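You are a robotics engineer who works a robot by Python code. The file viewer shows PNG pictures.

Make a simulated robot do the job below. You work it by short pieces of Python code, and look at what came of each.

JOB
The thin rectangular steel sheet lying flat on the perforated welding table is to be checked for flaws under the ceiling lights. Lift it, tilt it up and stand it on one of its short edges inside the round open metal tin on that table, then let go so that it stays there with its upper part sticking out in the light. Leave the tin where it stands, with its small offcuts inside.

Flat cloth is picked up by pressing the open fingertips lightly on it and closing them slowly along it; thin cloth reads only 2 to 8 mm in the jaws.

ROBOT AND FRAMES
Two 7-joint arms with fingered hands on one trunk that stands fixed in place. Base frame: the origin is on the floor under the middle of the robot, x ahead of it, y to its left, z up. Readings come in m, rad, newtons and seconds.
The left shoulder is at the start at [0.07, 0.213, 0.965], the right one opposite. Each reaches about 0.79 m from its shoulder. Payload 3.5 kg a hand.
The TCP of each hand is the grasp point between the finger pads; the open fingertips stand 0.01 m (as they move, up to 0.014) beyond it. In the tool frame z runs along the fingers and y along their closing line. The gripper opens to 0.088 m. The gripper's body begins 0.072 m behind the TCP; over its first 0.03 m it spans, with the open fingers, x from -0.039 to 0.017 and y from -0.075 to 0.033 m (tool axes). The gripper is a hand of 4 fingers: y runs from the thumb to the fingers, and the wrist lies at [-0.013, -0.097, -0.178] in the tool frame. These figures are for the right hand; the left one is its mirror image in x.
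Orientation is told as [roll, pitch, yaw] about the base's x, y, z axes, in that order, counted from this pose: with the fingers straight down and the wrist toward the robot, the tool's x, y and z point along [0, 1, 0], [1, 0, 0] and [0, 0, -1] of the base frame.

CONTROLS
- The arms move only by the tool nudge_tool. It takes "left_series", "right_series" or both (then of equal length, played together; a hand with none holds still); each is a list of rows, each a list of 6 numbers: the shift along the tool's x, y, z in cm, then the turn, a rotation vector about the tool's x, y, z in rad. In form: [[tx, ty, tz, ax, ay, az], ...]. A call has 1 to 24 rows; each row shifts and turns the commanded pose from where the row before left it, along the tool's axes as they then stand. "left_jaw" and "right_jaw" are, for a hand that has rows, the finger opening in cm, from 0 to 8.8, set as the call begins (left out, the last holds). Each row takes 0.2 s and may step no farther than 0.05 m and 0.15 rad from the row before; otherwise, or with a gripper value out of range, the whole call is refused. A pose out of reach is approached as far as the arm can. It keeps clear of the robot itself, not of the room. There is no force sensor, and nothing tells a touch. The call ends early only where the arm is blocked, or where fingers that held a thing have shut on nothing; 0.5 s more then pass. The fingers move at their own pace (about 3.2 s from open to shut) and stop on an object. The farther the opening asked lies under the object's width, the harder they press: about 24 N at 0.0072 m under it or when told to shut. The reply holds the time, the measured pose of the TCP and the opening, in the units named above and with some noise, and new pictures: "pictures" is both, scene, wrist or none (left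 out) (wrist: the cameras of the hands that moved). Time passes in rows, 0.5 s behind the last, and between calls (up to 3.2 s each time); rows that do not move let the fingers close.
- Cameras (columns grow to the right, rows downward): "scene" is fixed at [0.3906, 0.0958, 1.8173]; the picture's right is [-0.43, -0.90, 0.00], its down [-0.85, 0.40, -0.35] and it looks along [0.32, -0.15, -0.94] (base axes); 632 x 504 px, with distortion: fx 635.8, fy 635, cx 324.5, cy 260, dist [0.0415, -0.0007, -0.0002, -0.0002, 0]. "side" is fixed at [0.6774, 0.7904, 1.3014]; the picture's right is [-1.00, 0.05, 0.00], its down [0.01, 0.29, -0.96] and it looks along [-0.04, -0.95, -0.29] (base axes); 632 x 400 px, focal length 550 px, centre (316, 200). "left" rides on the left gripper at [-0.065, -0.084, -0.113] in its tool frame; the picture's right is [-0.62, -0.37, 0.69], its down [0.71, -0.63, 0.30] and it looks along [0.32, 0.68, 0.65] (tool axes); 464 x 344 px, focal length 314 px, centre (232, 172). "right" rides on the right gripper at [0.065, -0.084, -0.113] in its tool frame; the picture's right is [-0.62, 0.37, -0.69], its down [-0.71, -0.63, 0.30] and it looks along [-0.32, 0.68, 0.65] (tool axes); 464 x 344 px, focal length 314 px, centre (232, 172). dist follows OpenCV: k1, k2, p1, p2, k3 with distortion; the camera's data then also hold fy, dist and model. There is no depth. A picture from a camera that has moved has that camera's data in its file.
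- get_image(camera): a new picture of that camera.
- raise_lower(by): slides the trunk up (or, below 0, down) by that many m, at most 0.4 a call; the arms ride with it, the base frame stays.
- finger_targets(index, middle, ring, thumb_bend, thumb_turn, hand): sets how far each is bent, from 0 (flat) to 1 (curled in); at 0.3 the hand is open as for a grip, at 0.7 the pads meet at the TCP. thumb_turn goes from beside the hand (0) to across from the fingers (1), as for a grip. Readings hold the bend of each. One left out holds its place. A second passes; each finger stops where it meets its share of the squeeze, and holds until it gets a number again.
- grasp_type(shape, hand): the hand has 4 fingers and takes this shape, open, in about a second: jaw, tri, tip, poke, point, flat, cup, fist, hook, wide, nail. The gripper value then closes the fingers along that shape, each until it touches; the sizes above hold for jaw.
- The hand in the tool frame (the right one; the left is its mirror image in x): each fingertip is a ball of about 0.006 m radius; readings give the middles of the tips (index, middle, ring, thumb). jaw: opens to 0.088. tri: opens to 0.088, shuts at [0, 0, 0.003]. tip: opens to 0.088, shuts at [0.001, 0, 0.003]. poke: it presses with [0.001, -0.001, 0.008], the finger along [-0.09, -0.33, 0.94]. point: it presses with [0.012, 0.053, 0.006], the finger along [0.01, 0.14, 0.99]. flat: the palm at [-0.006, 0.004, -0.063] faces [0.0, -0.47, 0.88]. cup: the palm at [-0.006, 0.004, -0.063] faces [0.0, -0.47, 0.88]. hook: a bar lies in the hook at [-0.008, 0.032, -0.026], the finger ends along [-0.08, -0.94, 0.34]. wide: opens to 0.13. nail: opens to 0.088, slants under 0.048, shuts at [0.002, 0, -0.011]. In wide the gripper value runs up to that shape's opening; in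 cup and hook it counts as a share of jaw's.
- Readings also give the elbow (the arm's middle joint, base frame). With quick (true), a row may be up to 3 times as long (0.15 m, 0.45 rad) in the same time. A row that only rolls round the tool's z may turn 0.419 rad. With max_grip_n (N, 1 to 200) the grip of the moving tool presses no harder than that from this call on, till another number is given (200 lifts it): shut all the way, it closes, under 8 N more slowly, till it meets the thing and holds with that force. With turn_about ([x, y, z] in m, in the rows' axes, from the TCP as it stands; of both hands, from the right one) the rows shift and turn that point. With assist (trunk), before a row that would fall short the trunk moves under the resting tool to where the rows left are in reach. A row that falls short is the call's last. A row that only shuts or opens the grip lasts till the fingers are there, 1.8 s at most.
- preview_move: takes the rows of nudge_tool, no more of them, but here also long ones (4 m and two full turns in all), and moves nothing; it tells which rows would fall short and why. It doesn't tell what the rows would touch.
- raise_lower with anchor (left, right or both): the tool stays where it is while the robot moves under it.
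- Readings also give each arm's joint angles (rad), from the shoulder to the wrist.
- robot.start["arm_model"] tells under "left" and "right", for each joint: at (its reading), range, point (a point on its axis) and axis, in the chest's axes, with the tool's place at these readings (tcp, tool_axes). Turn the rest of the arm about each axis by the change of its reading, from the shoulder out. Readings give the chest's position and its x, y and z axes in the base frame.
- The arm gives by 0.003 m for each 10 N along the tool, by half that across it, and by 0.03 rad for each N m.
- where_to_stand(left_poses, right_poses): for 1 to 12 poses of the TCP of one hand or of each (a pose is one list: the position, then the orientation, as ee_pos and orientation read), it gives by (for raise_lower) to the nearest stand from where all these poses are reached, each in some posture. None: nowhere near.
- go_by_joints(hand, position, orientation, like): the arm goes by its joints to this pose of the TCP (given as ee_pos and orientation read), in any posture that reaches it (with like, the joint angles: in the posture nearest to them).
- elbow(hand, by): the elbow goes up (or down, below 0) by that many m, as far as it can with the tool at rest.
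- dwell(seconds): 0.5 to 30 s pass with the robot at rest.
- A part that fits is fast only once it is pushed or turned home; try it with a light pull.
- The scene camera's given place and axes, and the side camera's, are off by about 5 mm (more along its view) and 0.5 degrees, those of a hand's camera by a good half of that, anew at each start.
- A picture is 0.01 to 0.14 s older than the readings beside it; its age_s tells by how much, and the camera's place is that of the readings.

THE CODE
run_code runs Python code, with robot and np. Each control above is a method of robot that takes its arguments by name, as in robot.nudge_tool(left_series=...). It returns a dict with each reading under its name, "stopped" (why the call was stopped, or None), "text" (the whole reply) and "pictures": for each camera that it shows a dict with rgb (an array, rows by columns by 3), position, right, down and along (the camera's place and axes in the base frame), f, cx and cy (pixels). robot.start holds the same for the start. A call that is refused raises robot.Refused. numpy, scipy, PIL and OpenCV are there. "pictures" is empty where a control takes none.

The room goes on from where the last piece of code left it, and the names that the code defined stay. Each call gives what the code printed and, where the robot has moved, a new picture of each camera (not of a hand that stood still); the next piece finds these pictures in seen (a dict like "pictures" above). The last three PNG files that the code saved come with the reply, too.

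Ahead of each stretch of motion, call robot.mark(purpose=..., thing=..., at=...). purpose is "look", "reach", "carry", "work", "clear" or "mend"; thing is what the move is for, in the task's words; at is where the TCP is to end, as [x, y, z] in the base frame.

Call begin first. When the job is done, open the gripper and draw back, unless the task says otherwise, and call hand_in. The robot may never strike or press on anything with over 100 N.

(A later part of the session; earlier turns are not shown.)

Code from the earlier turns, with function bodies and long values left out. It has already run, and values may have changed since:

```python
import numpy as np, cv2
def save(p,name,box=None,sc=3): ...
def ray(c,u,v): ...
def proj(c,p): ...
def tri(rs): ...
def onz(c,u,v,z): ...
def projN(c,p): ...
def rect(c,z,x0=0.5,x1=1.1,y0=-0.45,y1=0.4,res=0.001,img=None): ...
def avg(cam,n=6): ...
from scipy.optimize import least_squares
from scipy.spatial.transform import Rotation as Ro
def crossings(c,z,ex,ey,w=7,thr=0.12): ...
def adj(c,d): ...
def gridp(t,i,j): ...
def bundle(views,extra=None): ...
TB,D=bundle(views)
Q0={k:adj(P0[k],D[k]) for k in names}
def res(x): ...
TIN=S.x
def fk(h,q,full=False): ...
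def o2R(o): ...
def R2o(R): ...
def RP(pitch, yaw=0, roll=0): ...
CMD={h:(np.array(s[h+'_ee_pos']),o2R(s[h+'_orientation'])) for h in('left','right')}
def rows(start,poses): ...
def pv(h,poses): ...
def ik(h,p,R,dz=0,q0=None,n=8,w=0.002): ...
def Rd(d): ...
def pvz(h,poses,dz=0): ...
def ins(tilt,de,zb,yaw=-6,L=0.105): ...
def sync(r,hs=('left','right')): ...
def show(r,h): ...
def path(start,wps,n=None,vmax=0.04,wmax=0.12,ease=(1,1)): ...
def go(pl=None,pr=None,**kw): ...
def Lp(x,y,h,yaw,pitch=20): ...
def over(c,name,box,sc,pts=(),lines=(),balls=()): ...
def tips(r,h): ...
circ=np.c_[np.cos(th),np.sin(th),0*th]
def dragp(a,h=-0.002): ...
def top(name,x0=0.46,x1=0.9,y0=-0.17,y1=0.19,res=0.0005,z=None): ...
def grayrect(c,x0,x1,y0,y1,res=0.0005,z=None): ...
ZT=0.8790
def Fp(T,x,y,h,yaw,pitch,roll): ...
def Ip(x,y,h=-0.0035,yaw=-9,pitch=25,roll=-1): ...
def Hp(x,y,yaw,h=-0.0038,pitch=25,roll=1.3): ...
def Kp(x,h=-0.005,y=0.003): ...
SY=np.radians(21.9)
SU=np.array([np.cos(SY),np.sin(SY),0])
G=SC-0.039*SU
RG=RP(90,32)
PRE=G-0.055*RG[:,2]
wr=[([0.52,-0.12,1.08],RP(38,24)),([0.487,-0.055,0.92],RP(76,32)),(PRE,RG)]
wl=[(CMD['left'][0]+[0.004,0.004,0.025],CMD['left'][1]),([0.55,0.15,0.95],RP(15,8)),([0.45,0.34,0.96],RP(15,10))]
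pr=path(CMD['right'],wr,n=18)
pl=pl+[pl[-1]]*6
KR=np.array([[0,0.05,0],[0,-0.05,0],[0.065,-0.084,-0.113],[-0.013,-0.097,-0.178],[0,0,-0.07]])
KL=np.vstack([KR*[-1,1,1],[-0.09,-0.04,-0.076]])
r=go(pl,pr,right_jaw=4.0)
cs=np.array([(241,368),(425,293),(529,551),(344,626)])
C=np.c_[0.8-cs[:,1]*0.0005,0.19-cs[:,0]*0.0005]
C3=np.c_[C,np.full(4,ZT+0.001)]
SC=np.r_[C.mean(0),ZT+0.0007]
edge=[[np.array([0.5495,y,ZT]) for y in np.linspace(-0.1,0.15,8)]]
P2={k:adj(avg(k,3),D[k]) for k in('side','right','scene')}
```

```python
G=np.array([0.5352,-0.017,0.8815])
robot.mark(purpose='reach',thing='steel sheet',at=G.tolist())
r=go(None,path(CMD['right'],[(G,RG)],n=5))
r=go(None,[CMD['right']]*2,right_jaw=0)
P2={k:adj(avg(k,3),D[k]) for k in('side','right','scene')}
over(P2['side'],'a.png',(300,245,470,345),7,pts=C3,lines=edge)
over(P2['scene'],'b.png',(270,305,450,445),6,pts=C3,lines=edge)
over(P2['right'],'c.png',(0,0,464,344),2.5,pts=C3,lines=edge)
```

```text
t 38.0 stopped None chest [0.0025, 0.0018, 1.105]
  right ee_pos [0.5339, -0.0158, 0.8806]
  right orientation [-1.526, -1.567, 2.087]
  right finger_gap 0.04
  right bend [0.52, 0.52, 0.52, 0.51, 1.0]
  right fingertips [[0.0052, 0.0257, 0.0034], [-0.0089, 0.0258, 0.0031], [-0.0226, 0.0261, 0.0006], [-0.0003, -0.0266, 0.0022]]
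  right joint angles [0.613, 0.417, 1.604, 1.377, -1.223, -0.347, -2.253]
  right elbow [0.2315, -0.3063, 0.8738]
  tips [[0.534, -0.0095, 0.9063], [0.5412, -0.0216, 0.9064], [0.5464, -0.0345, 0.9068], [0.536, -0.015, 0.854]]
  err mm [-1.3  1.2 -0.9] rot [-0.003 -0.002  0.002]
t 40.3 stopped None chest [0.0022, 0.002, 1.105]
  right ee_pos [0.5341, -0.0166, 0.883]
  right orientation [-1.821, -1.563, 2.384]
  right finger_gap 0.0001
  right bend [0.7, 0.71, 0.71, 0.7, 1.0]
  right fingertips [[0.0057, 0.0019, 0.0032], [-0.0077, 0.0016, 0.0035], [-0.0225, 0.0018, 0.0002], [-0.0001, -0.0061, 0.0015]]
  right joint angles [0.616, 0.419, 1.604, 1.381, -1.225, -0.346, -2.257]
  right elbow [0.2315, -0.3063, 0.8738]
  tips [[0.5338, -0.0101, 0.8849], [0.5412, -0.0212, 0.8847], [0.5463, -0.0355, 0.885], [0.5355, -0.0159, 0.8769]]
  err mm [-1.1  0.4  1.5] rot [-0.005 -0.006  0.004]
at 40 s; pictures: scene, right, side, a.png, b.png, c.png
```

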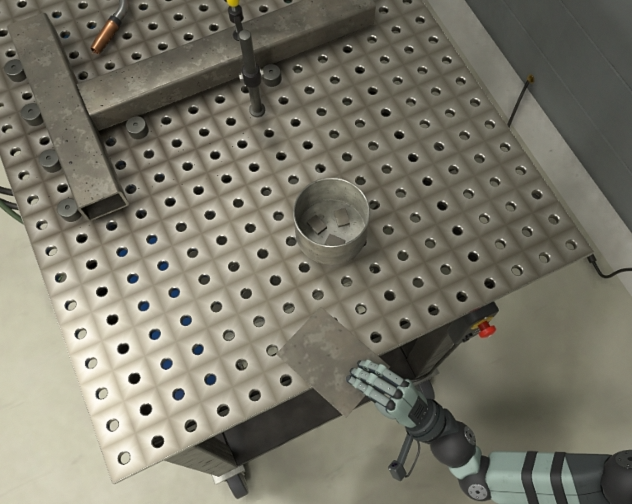

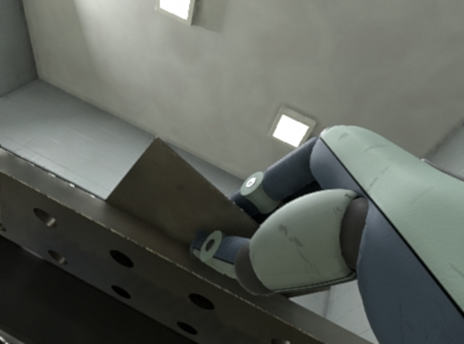

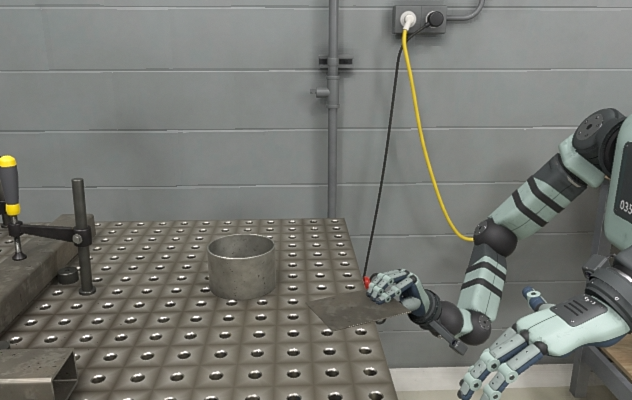

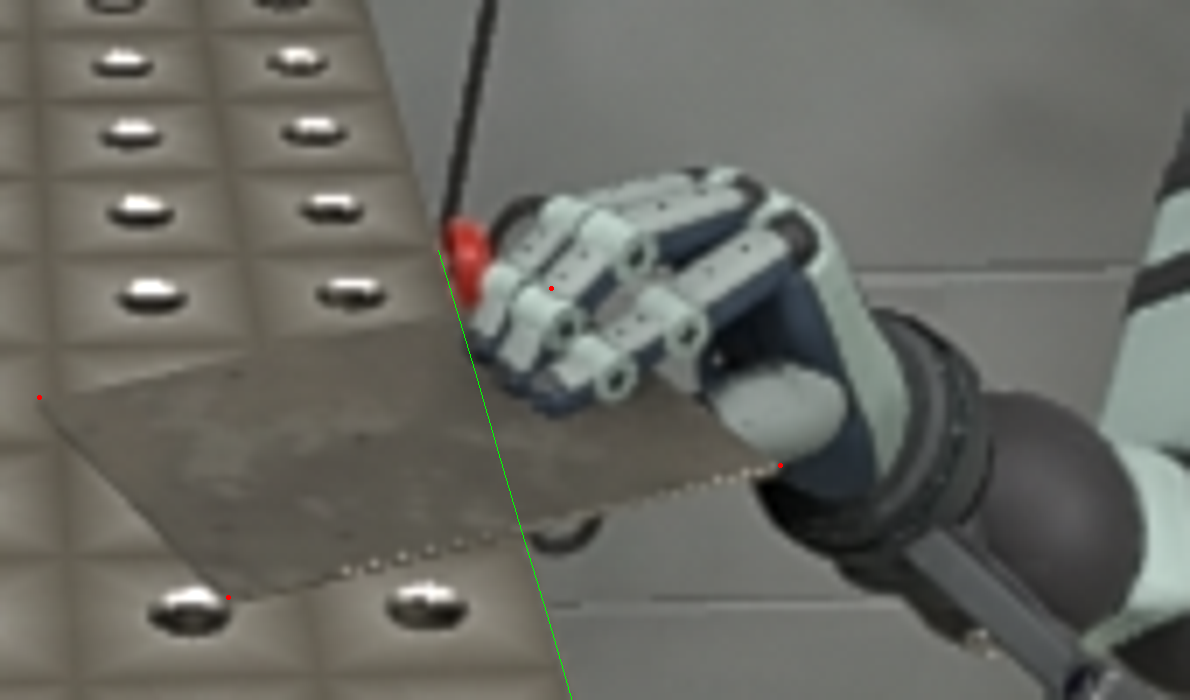

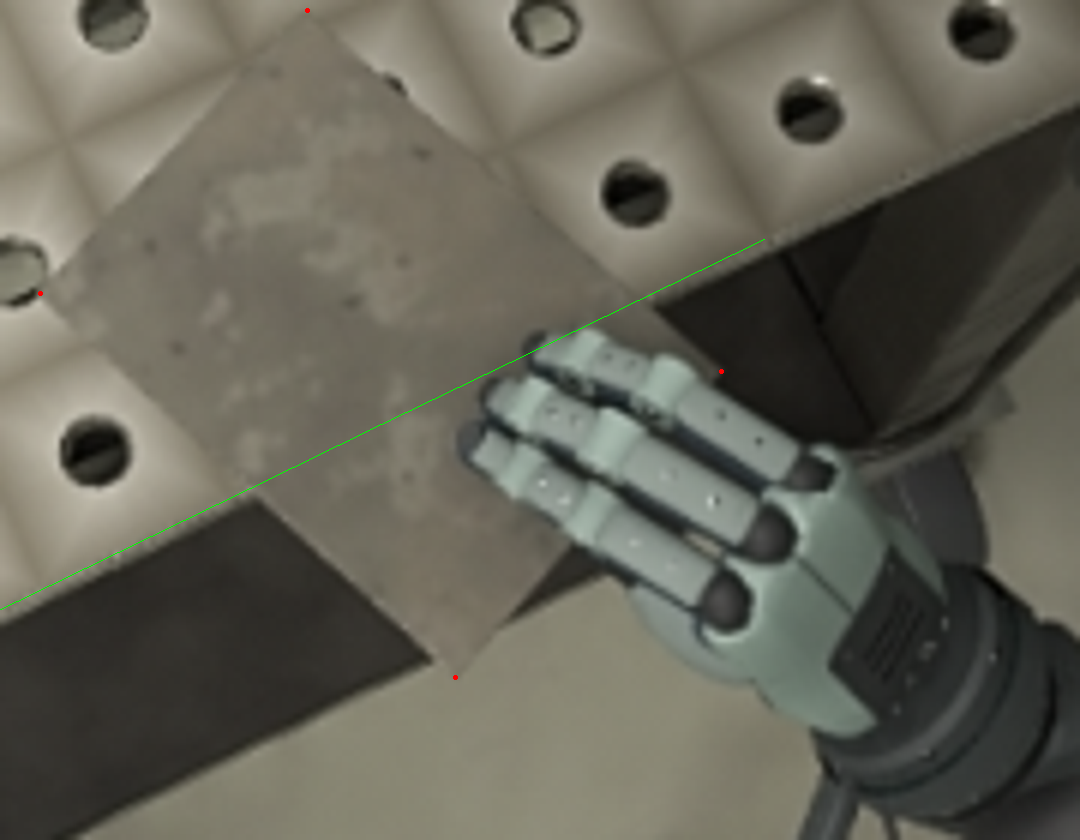

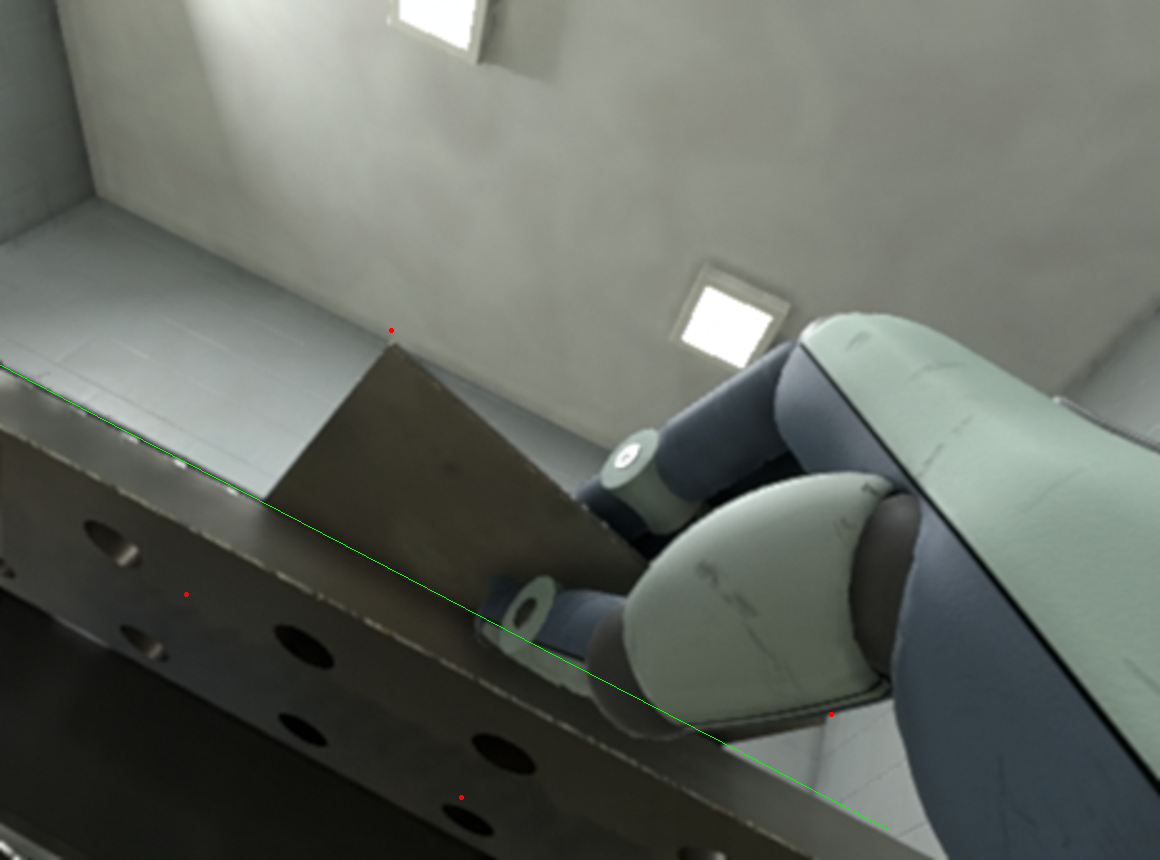

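```python
robot.mark(purpose='carry',thing='steel sheet',at=[0.738,-0.09,0.99])
r=go(None,[(G+[0.15*h,0,h],RG) for h in(0.001,0.004,0.010,0.018,0.026,0.032)],max_grip_n=16)
P2={k:adj(avg(k,3),D[k]) for k in('side','right','scene')}
over(P2['side'],'a.png',(290,225,460,345),7)
over(P2['scene'],'b.png',(270,295,450,435),6)
over(P2['right'],'c.png',(0,0,464,344),2.5)
```

```text
t 41.9 stopped None chest [0.0027, 0.0017, 1.105]
  right ee_pos [0.5388, -0.016, 0.9138]
  right orientation [-1.723, -1.568, 2.286]
  right finger_gap 0.0001
  right bend [0.7, 0.71, 0.72, 0.69, 1.0]
  right fingertips [[0.0049, 0.0011, 0.0026], [-0.0093, 0.0009, 0.0027], [-0.0226, 0.0013, 0.0002], [0.0012, -0.007, 0.0014]]
  right joint angles [0.681, 0.469, 1.583, 1.506, -1.196, -0.262, -2.306]
  right elbow [0.2431, -0.3229, 0.8898]
  tips [[0.5384, -0.0105, 0.9149], [0.546, -0.0224, 0.9147], [0.551, -0.035, 0.9152], [0.5394, -0.0143, 0.9068]]
  err mm [-1.2  1.   0.3] rot [-0.002 -0.002  0.004]
at 42 s; pictures: scene, right, side, a.png, b.png, c.png
```

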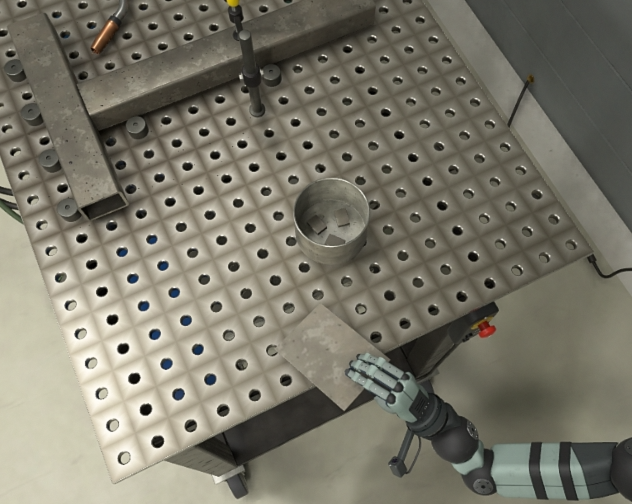

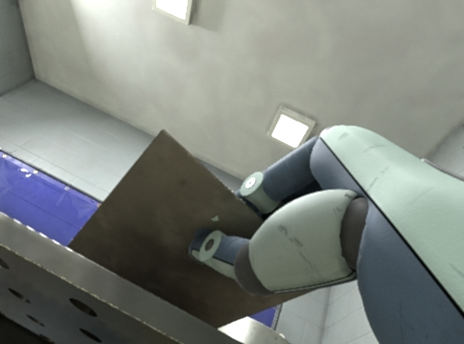

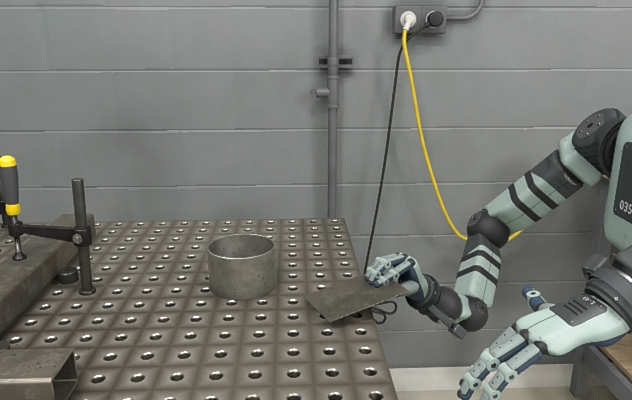

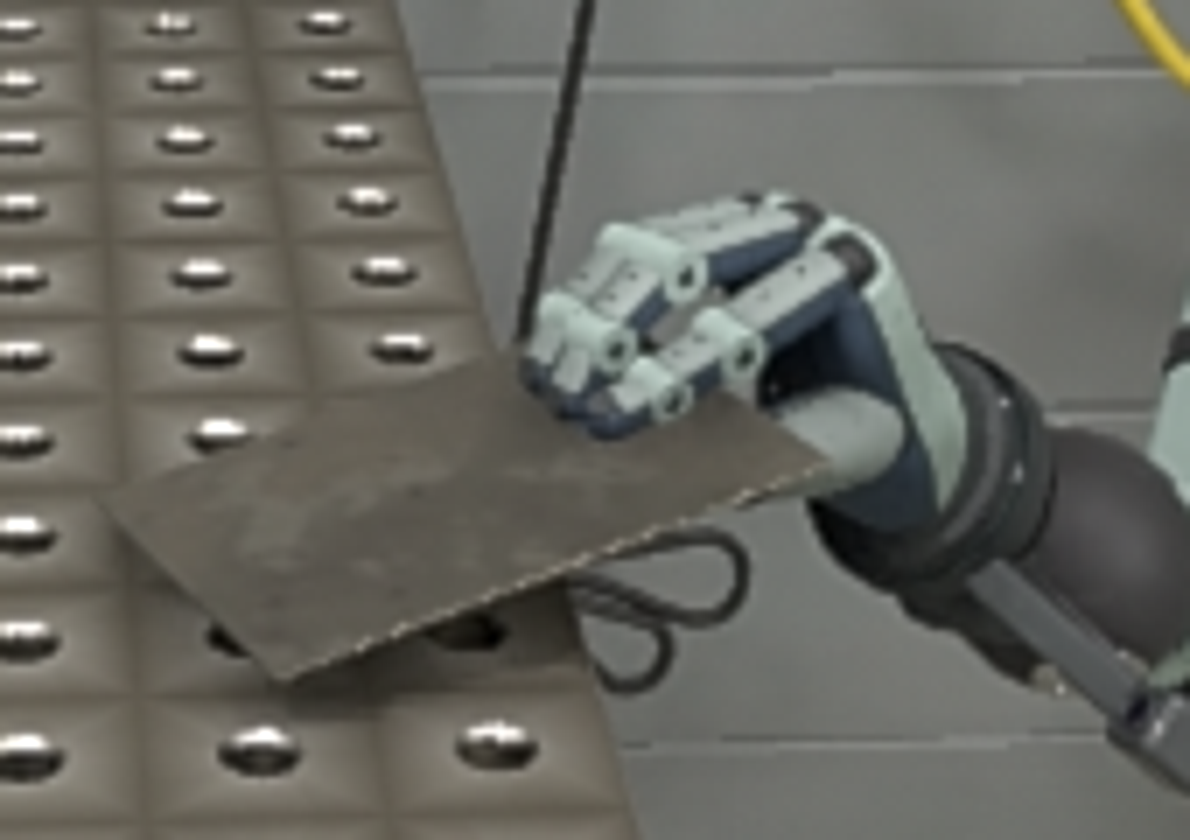

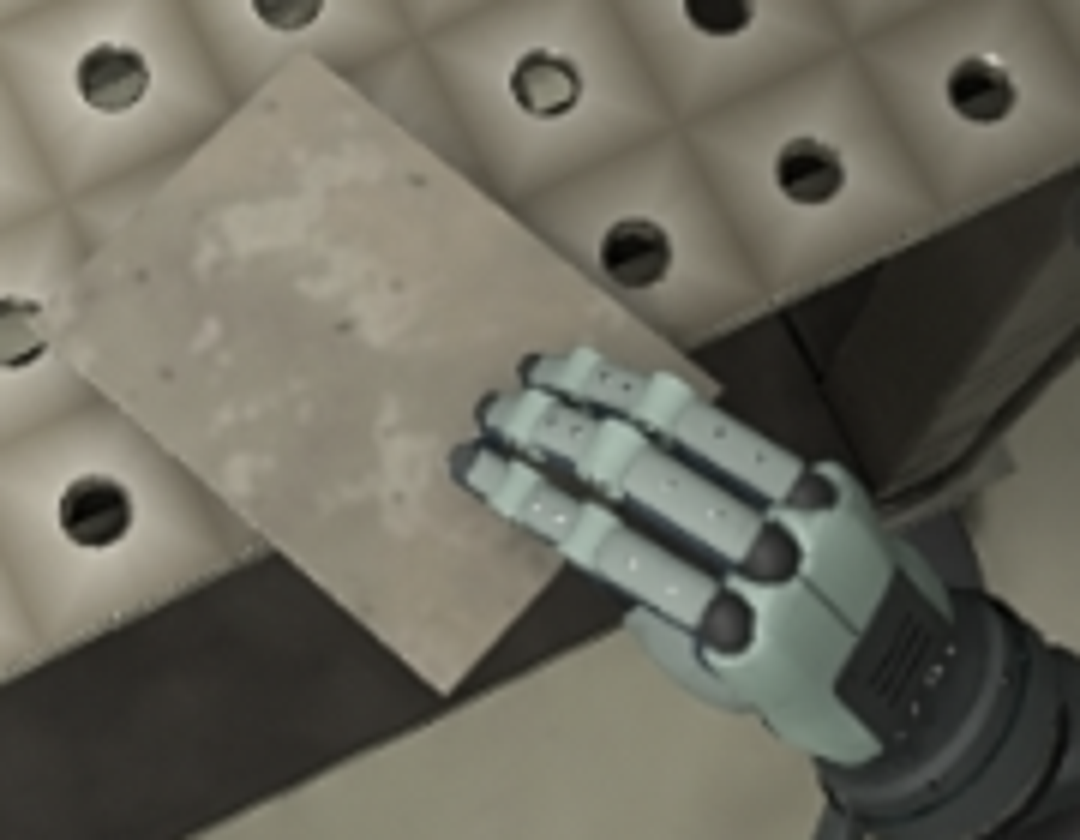

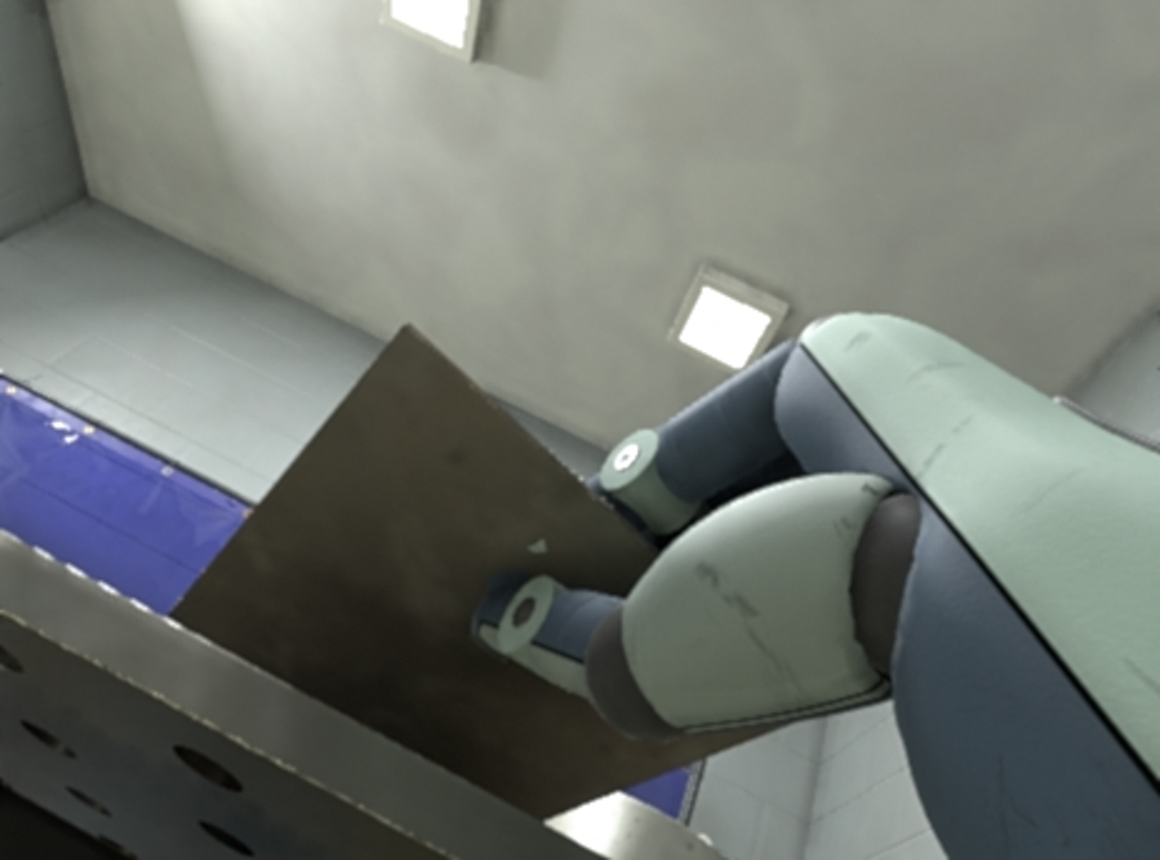

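```python
SW,SL=0.0995,0.140
# sheet frame like the tool's: x to its left, y its top normal, z toward its far edge
SK=np.array([[SW/2,0,SL/2],[-SW/2,0,SL/2],[-SW/2,0,-SL/2],[SW/2,0,-SL/2]])
def hand(r): return np.array(r['right_ee_pos']),o2R(r['right_orientation'])
def fitsheet(obs,cams,r,init):
    p,R=hand(r)
    def res(x):
        W=p+(x[:3]+SK@Ro.from_rotvec(x[3:]).as_matrix().T)@R.T
        return np.concatenate([(proj(cams[k],W[i])-uv)/(0.5 if k!='right' else 2.5) for k,i,uv in obs])
    S=least_squares(res,init,x_scale=0.01); print('in hand mm',(S.x[:3]*1000).round(1),'deg',np.degrees(S.x[3:]).round(1),'res',S.fun.round(1))
    W=p+(S.x[:3]+SK@Ro.from_rotvec(S.x[3:]).as_matrix().T)@R.T; print(W.round(4).tolist()); return S.x,W
px=lambda u,v,o,k:np.array([u,v])/k+o
obs=[('side',0,px(285,683,(290,225),7)),('side',1,px(105,503,(290,225),7)),('side',3,px(830,460,(290,225),7)),('scene',1,px(308,50,(270,295),6)),('scene',2,px(722,386,(270,295),6)),('scene',3,px(445,695,(270,295),6)),('right',3,px(408,323,(0,0),2.5))]
X,W=fitsheet(obs,P2,r,np.array([0,0,0.04,0,0,0.]))
def handfor(b,Rs,X):
    Rh=Rs@Ro.from_rotvec(X[3:]).as_matrix().T; c=np.array(b)-Rs[:,2]*SL/2
    return (c-Rh@X[:3],Rh)
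X2=X.copy(); X2[3]*=0.6; X2[1]=-0.003-0.04*X2[3]
for XX in(X,X2):
  for tilt in(3,6):
    a=handfor([0.757,-0.0916,0.975],RP(tilt,-6),XX);print(a[0],R2o(a[1]),pvz('right',[([0.62,-0.04,1.06],RP(50,8)@Rd(10)),a,handfor([0.759,-0.0916,0.88],RP(tilt,-6),XX)]))
```

```text
in hand mm [ -7.6 -11.3  37.3] deg [ 10.  -10.7   3.3] res [-1.9  0.9 -2.6  0.3  1.5 -0.4 -1.  -0.4  1.5  1.1  1.   0.4  0.1 -1.5]
[[0.6204, 0.0693, 0.8921], [0.6565, -0.0234, 0.8884], [0.5284, -0.0743, 0.9131], [0.4923, 0.0184, 0.9168]]
[ 0.756 -0.091  1.085] [ 0.182 -0.23  -0.064] every row is in reach
[ 0.75  -0.09   1.084] [ 0.18  -0.283 -0.063] every row is in reach
[ 0.754 -0.091  1.084] [ 0.183 -0.161 -0.058] right hand would fall short: row 2 (row 2: the arm can't take that pose from this posture; short by 0.006 m and 0.035 rad; another posture of the arm reaches the last pose; with assist the robot looks for a place from which the rows are in reach)
[ 0.749 -0.09   1.083] [ 0.18  -0.214 -0.057] every row is in reach
at 42 s; pictures: scene, side
```

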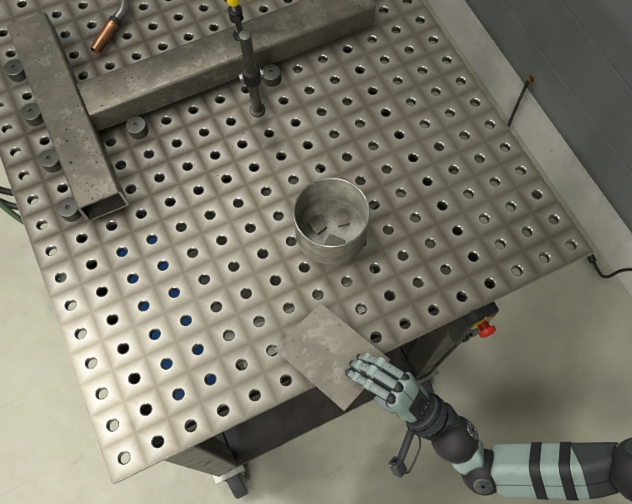

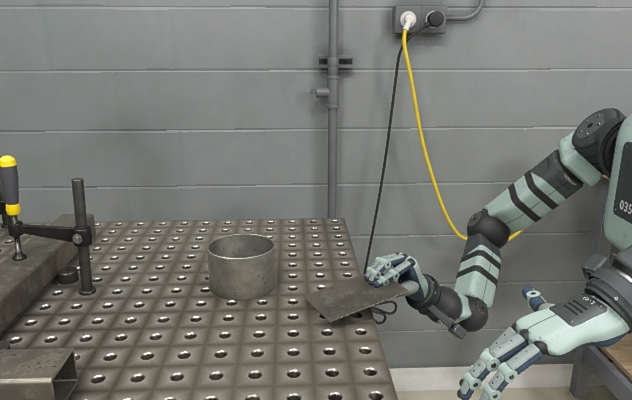

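```python
def corners(pose,X): return pose[0]+(X[:3]+SK@Ro.from_rotvec(X[3:]).as_matrix().T)@pose[1].T
wp=[handfor([0.655,0.008,0.94],RP(73,19),X),handfor([0.705,-0.05,0.985],RP(37,5),X),handfor([0.753,-0.0916,0.974],RP(6,-6),X)]
pr=path(CMD['right'],wp,n=17)
mn=9
for p in pr:
    W=corners(p,X); E=np.linspace(W[0],W[1],9)
    d=np.hypot(np.maximum(np.linalg.norm(E[:,:2]-TIN[:2],axis=1)-0.058,0),np.maximum(E[:,2]-0.955,0)).min(); mn=min(mn,d)
print('min gap to tin',mn,'lowest cam',min((p[0]+p[1]@[0.065,-0.084,-0.113])[2] for p in pr if (p[0]+p[1]@[0.065,-0.084,-0.113])[0]>0.5))
assert mn>0.015
r=go(None,pr)
P2={k:adj(avg(k,4),D[k]) for k in('side','right','scene')}
W=corners(hand(r),X)
over(P2['side'],'a.png',(180,130,320,280),7,pts=W)
over(P2['scene'],'b.png',(270,130,420,280),7,pts=W)
over(P2['right'],'c.png',(0,0,464,344),2.5,pts=W,lines=[TIN[:3]+TIN[3]*circ])
```

```text
min gap to tin 0.018999999999999906 lowest cam 1.1108812791566491
t 46.6 stopped None chest [0.0053, 0.0012, 1.1052]
  right ee_pos [0.7445, -0.0891, 1.0852]
  right orientation [0.181, -0.286, -0.062]
  right finger_gap 0.0001
  right bend [0.7, 0.71, 0.71, 0.69, 1.0]
  right fingertips [[0.0053, 0.0015, 0.0026], [-0.0085, 0.0021, 0.003], [-0.0232, 0.0027, 0.0002], [0.0012, -0.007, 0.0014]]
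  right joint angles [1.724, 0.159, 2.149, 0.658, 1.031, 0.625, -1.372]
  right elbow [0.359, -0.2368, 1.1652]
  tips [[0.7467, -0.0835, 1.0841], [0.7473, -0.0971, 1.0815], [0.7469, -0.1121, 1.0818], [0.7382, -0.0873, 1.0821]]
  err mm [-1.5  1.   1.9] rot [ 0.001 -0.003  0.001]
at 47 s; pictures: scene, right, side, a.png, b.png, c.png
```

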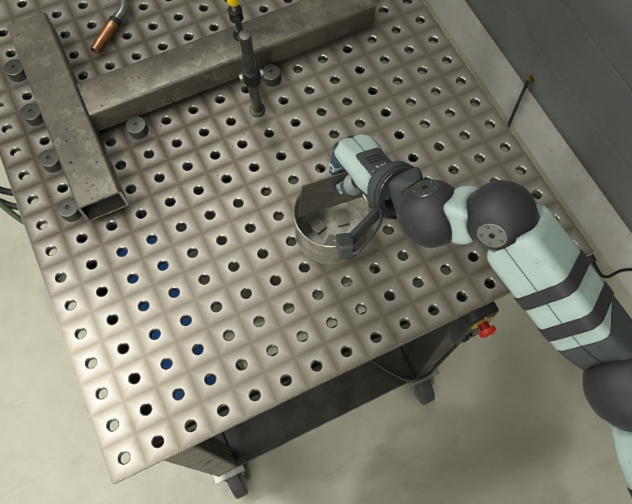

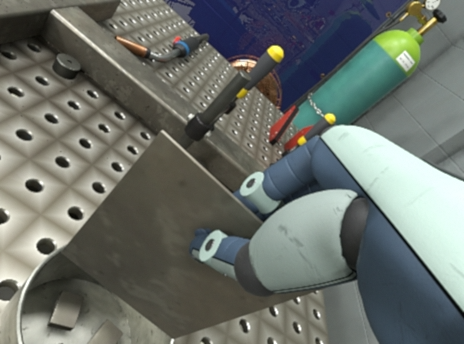

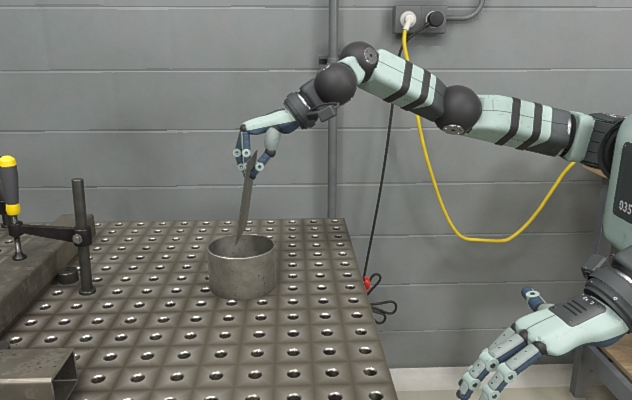

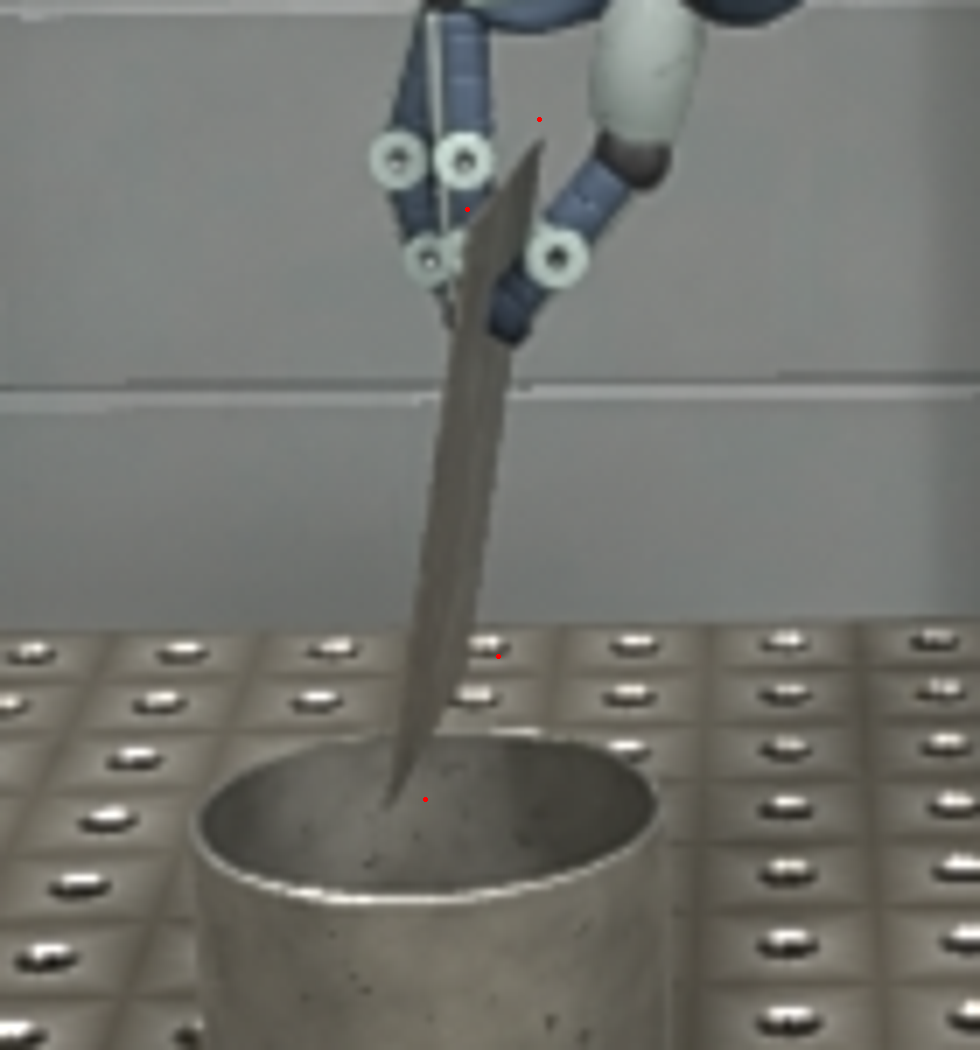

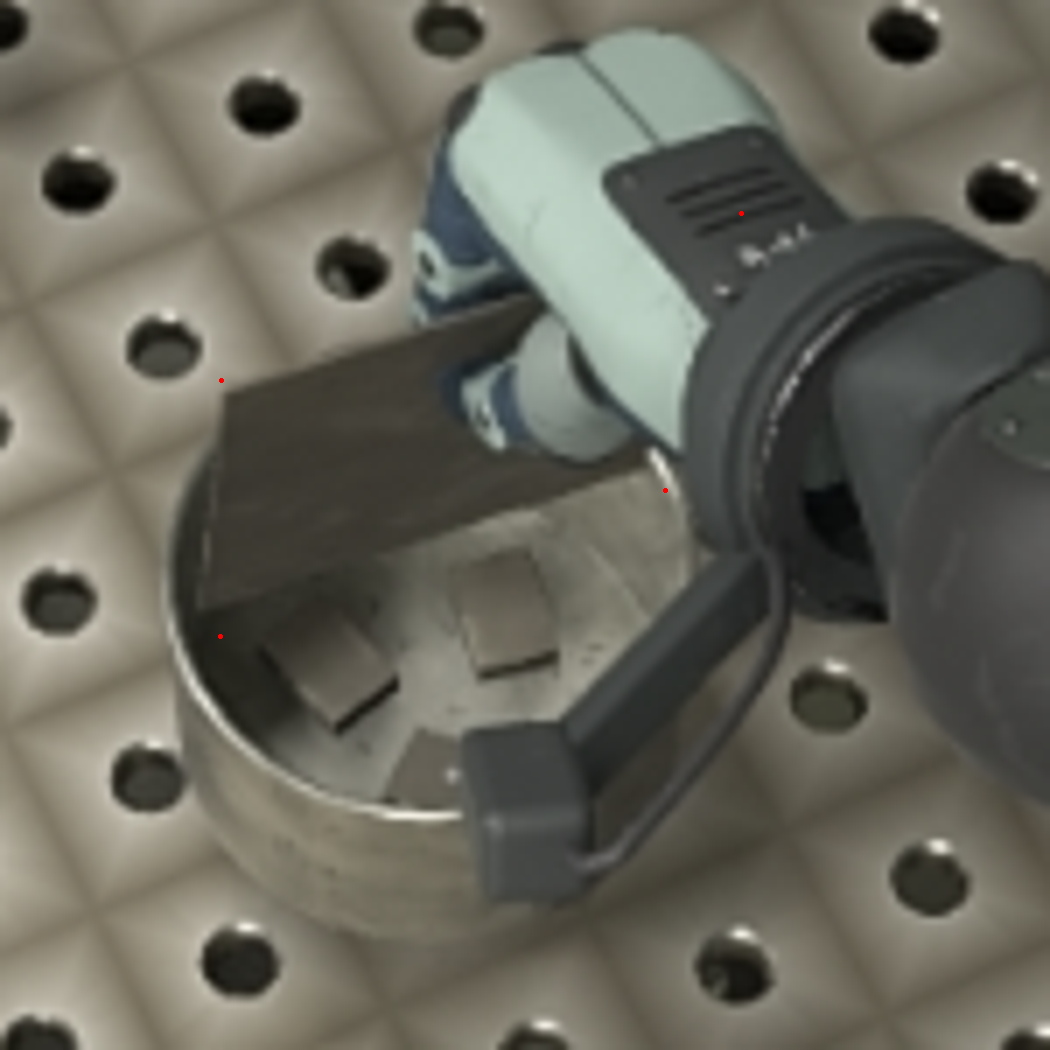

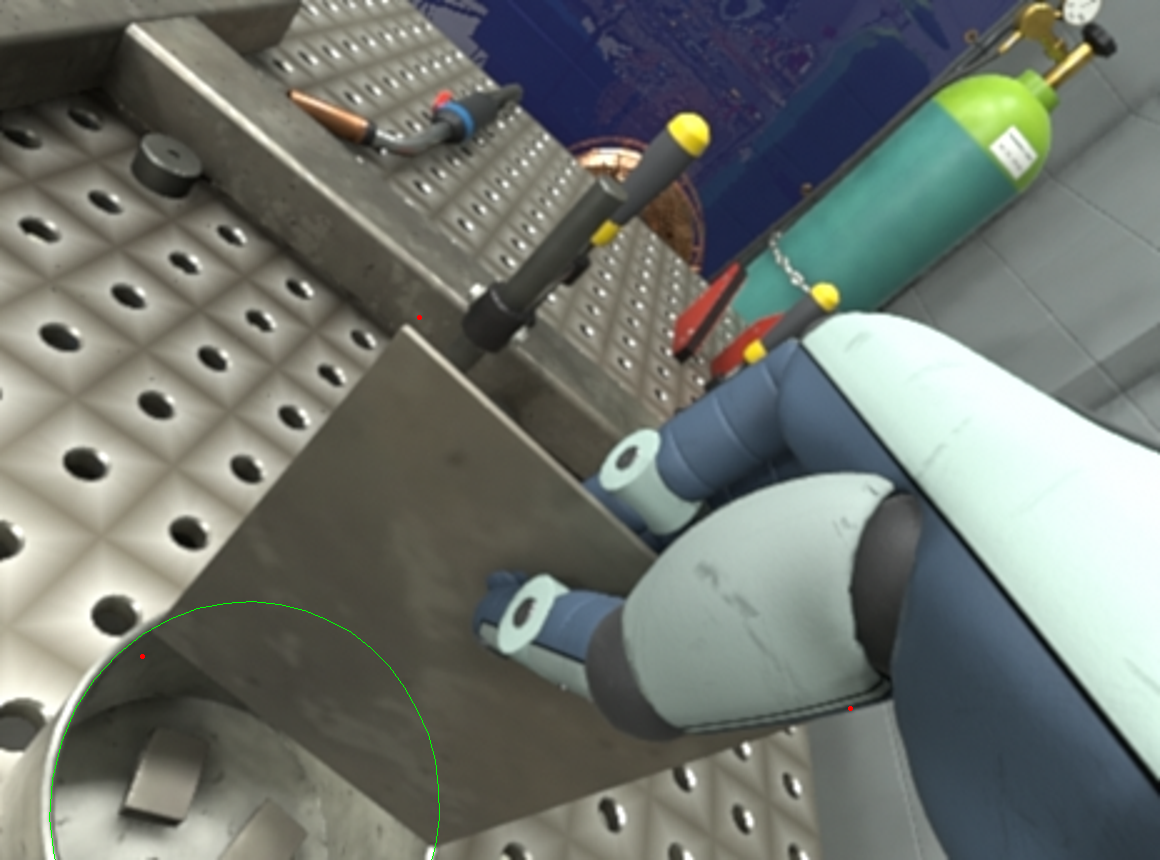

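```python
obs=[('side',0,px(386,812,(180,130),7)),('side',1,px(466,664,(180,130),7)),('side',2,px(544,135,(180,130),7)),('side',3,px(468,224,(180,130),7)),
('scene',0,px(199,612,(270,130),7)),('scene',1,px(648,466,(270,130),7)),('scene',3,px(223,395,(270,130),7)),
('right',3,px(406,325,(0,0),2.5)),('right',0,px(152,631,(0,0),2.5)),('right',1,px(432,845,(0,0),2.5))]
X,W=fitsheet(obs,P2,r,X)
Rs=hand(r)[1]@Ro.from_rotvec(X[3:]).as_matrix();print('sheet rpy',np.degrees(R2o(Rs)),'bottom mid',(W[0]+W[1])/2)
over(P2['side'],'a.png',(195,200,290,280),11,pts=W,lines=[TIN[:3]+TIN[3]*circ])
bl=[np.array([0.7598,-0.0916,ZT+0.005])+t*RP(0,-6)[:,0] for t in(-0.05,0.05)]
over(Q0['scene'],'b.png',(285,170,380,270),10,lines=[TIN[:3]+TIN[3]*circ,bl])
over(P2['right'],'c.png',(0,220,200,344),6,pts=W,lines=[TIN[:3]+TIN[3]*circ,bl])
```

```text
in hand mm [-7.2 -8.5 41.2] deg [  6.3 -10.5   3.1] res [ 0.8 -0.9  0.   1.  -0.2  0.2  0.8 -0.1  0.4 -0.9 -1.1  0.2 -1.  -0.6 -0.4  0.7  0.6  0.5  1.   1.1]
[[0.7654, -0.0402, 0.9742], [0.755, -0.1392, 0.9733], [0.731, -0.1378, 1.1113], [0.7414, -0.0388, 1.1121]]
sheet rpy [ 0.476 -9.88  -6.092] bottom mid [ 0.76  -0.09   0.974]
at 47 s; pictures: a.png, b.png, c.png
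```

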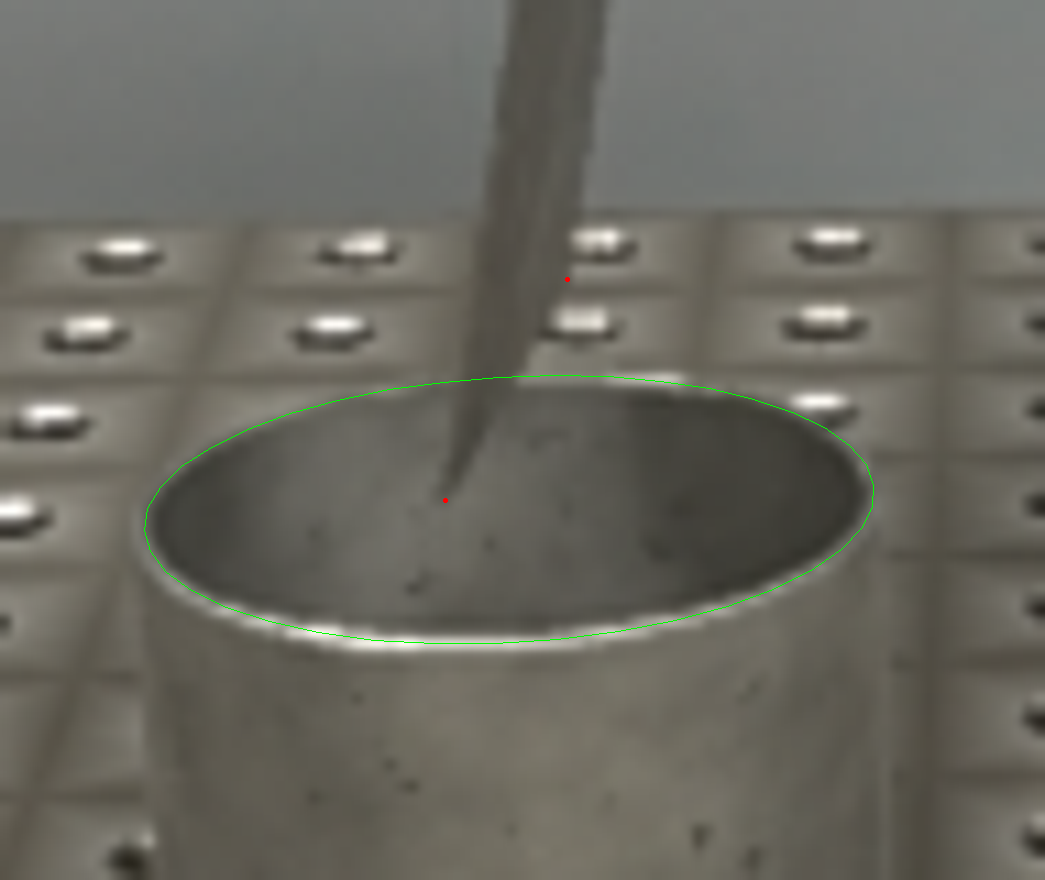

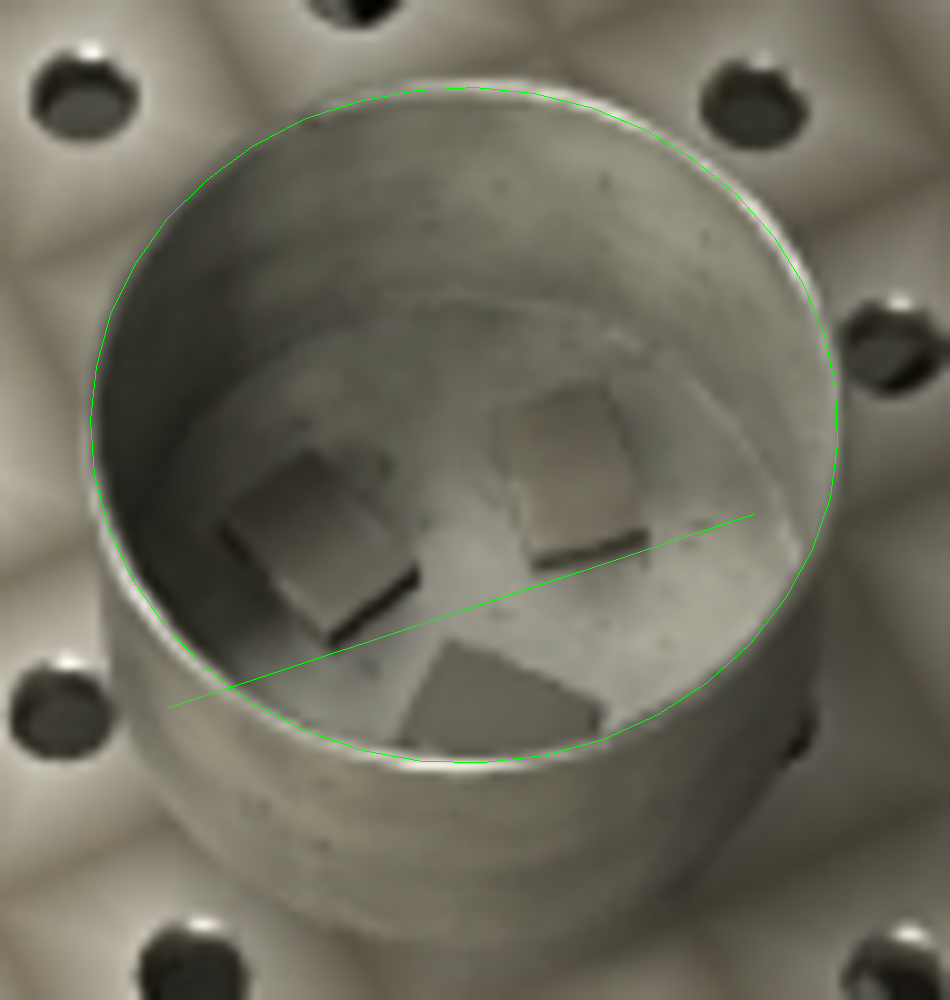

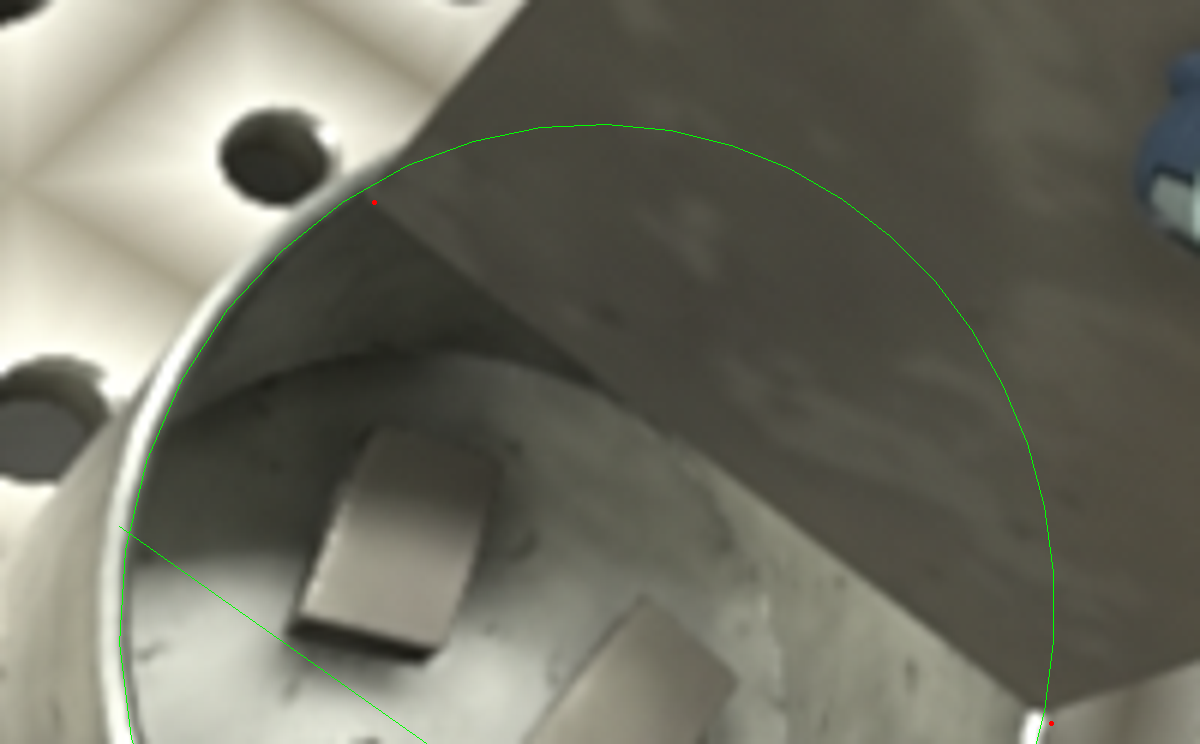

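```python
b=(W[0]+W[1])/2; p0,Rh=CMD['right']
dxy=np.array([0.7580,-0.0916,0])-[b[0],b[1],0]
pr=[(p0+dxy*a+[0,0,z-b[2]],Rh) for a,z in((0.5,0.969),(1,0.960),(1,0.949),(1,0.936),(1,0.922),(1,0.909),(1,0.899),(1,0.894))]
r=go(None,pr)
P2={k:adj(avg(k,4),D[k]) for k in('side','right','scene')}
W=corners(hand(r),X);print(W)
over(P2['side'],'a.png',(190,170,300,305),8,pts=W,lines=[TIN[:3]+TIN[3]*circ])
over(P2['scene'],'b.png',(285,170,380,270),10,pts=W,lines=[TIN[:3]+TIN[3]*circ])
over(P2['right'],'c.png',(0,120,280,344),4.5,pts=W,lines=[TIN[:3]+TIN[3]*circ,[np.r_[w[:2],ZT+0.005] for w in W[:2]]])
```

```text
t 49.1 stopped None chest [0.0034, 0.0014, 1.1058]
  right ee_pos [0.7434, -0.092, 1.0044]
  right orientation [0.179, -0.287, -0.062]
  right finger_gap 0.0001
  right bend [0.7, 0.71, 0.71, 0.69, 1.0]
  right fingertips [[0.0053, 0.0015, 0.0026], [-0.0085, 0.0021, 0.003], [-0.0232, 0.0027, 0.0002], [0.0004, -0.0066, 0.0017]]
  right joint angles [1.529, 0.265, 2.1, 0.906, 0.925, 0.665, -1.323]
  right elbow [0.3623, -0.2683, 1.1086]
  tips [[0.7456, -0.0865, 1.0033], [0.7462, -0.1, 1.0007], [0.7458, -0.115, 1.001], [0.7376, -0.0909, 1.001]]
  err mm [-0.4  0.   0.8] rot [-0.001 -0.004  0.001]
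[[ 0.764 -0.043  0.893]
 [ 0.754 -0.142  0.893]
 [ 0.73  -0.141  1.031]
 [ 0.74  -0.042  1.031]]
at 49 s; pictures: scene, right, side, a.png, b.png, c.png
```

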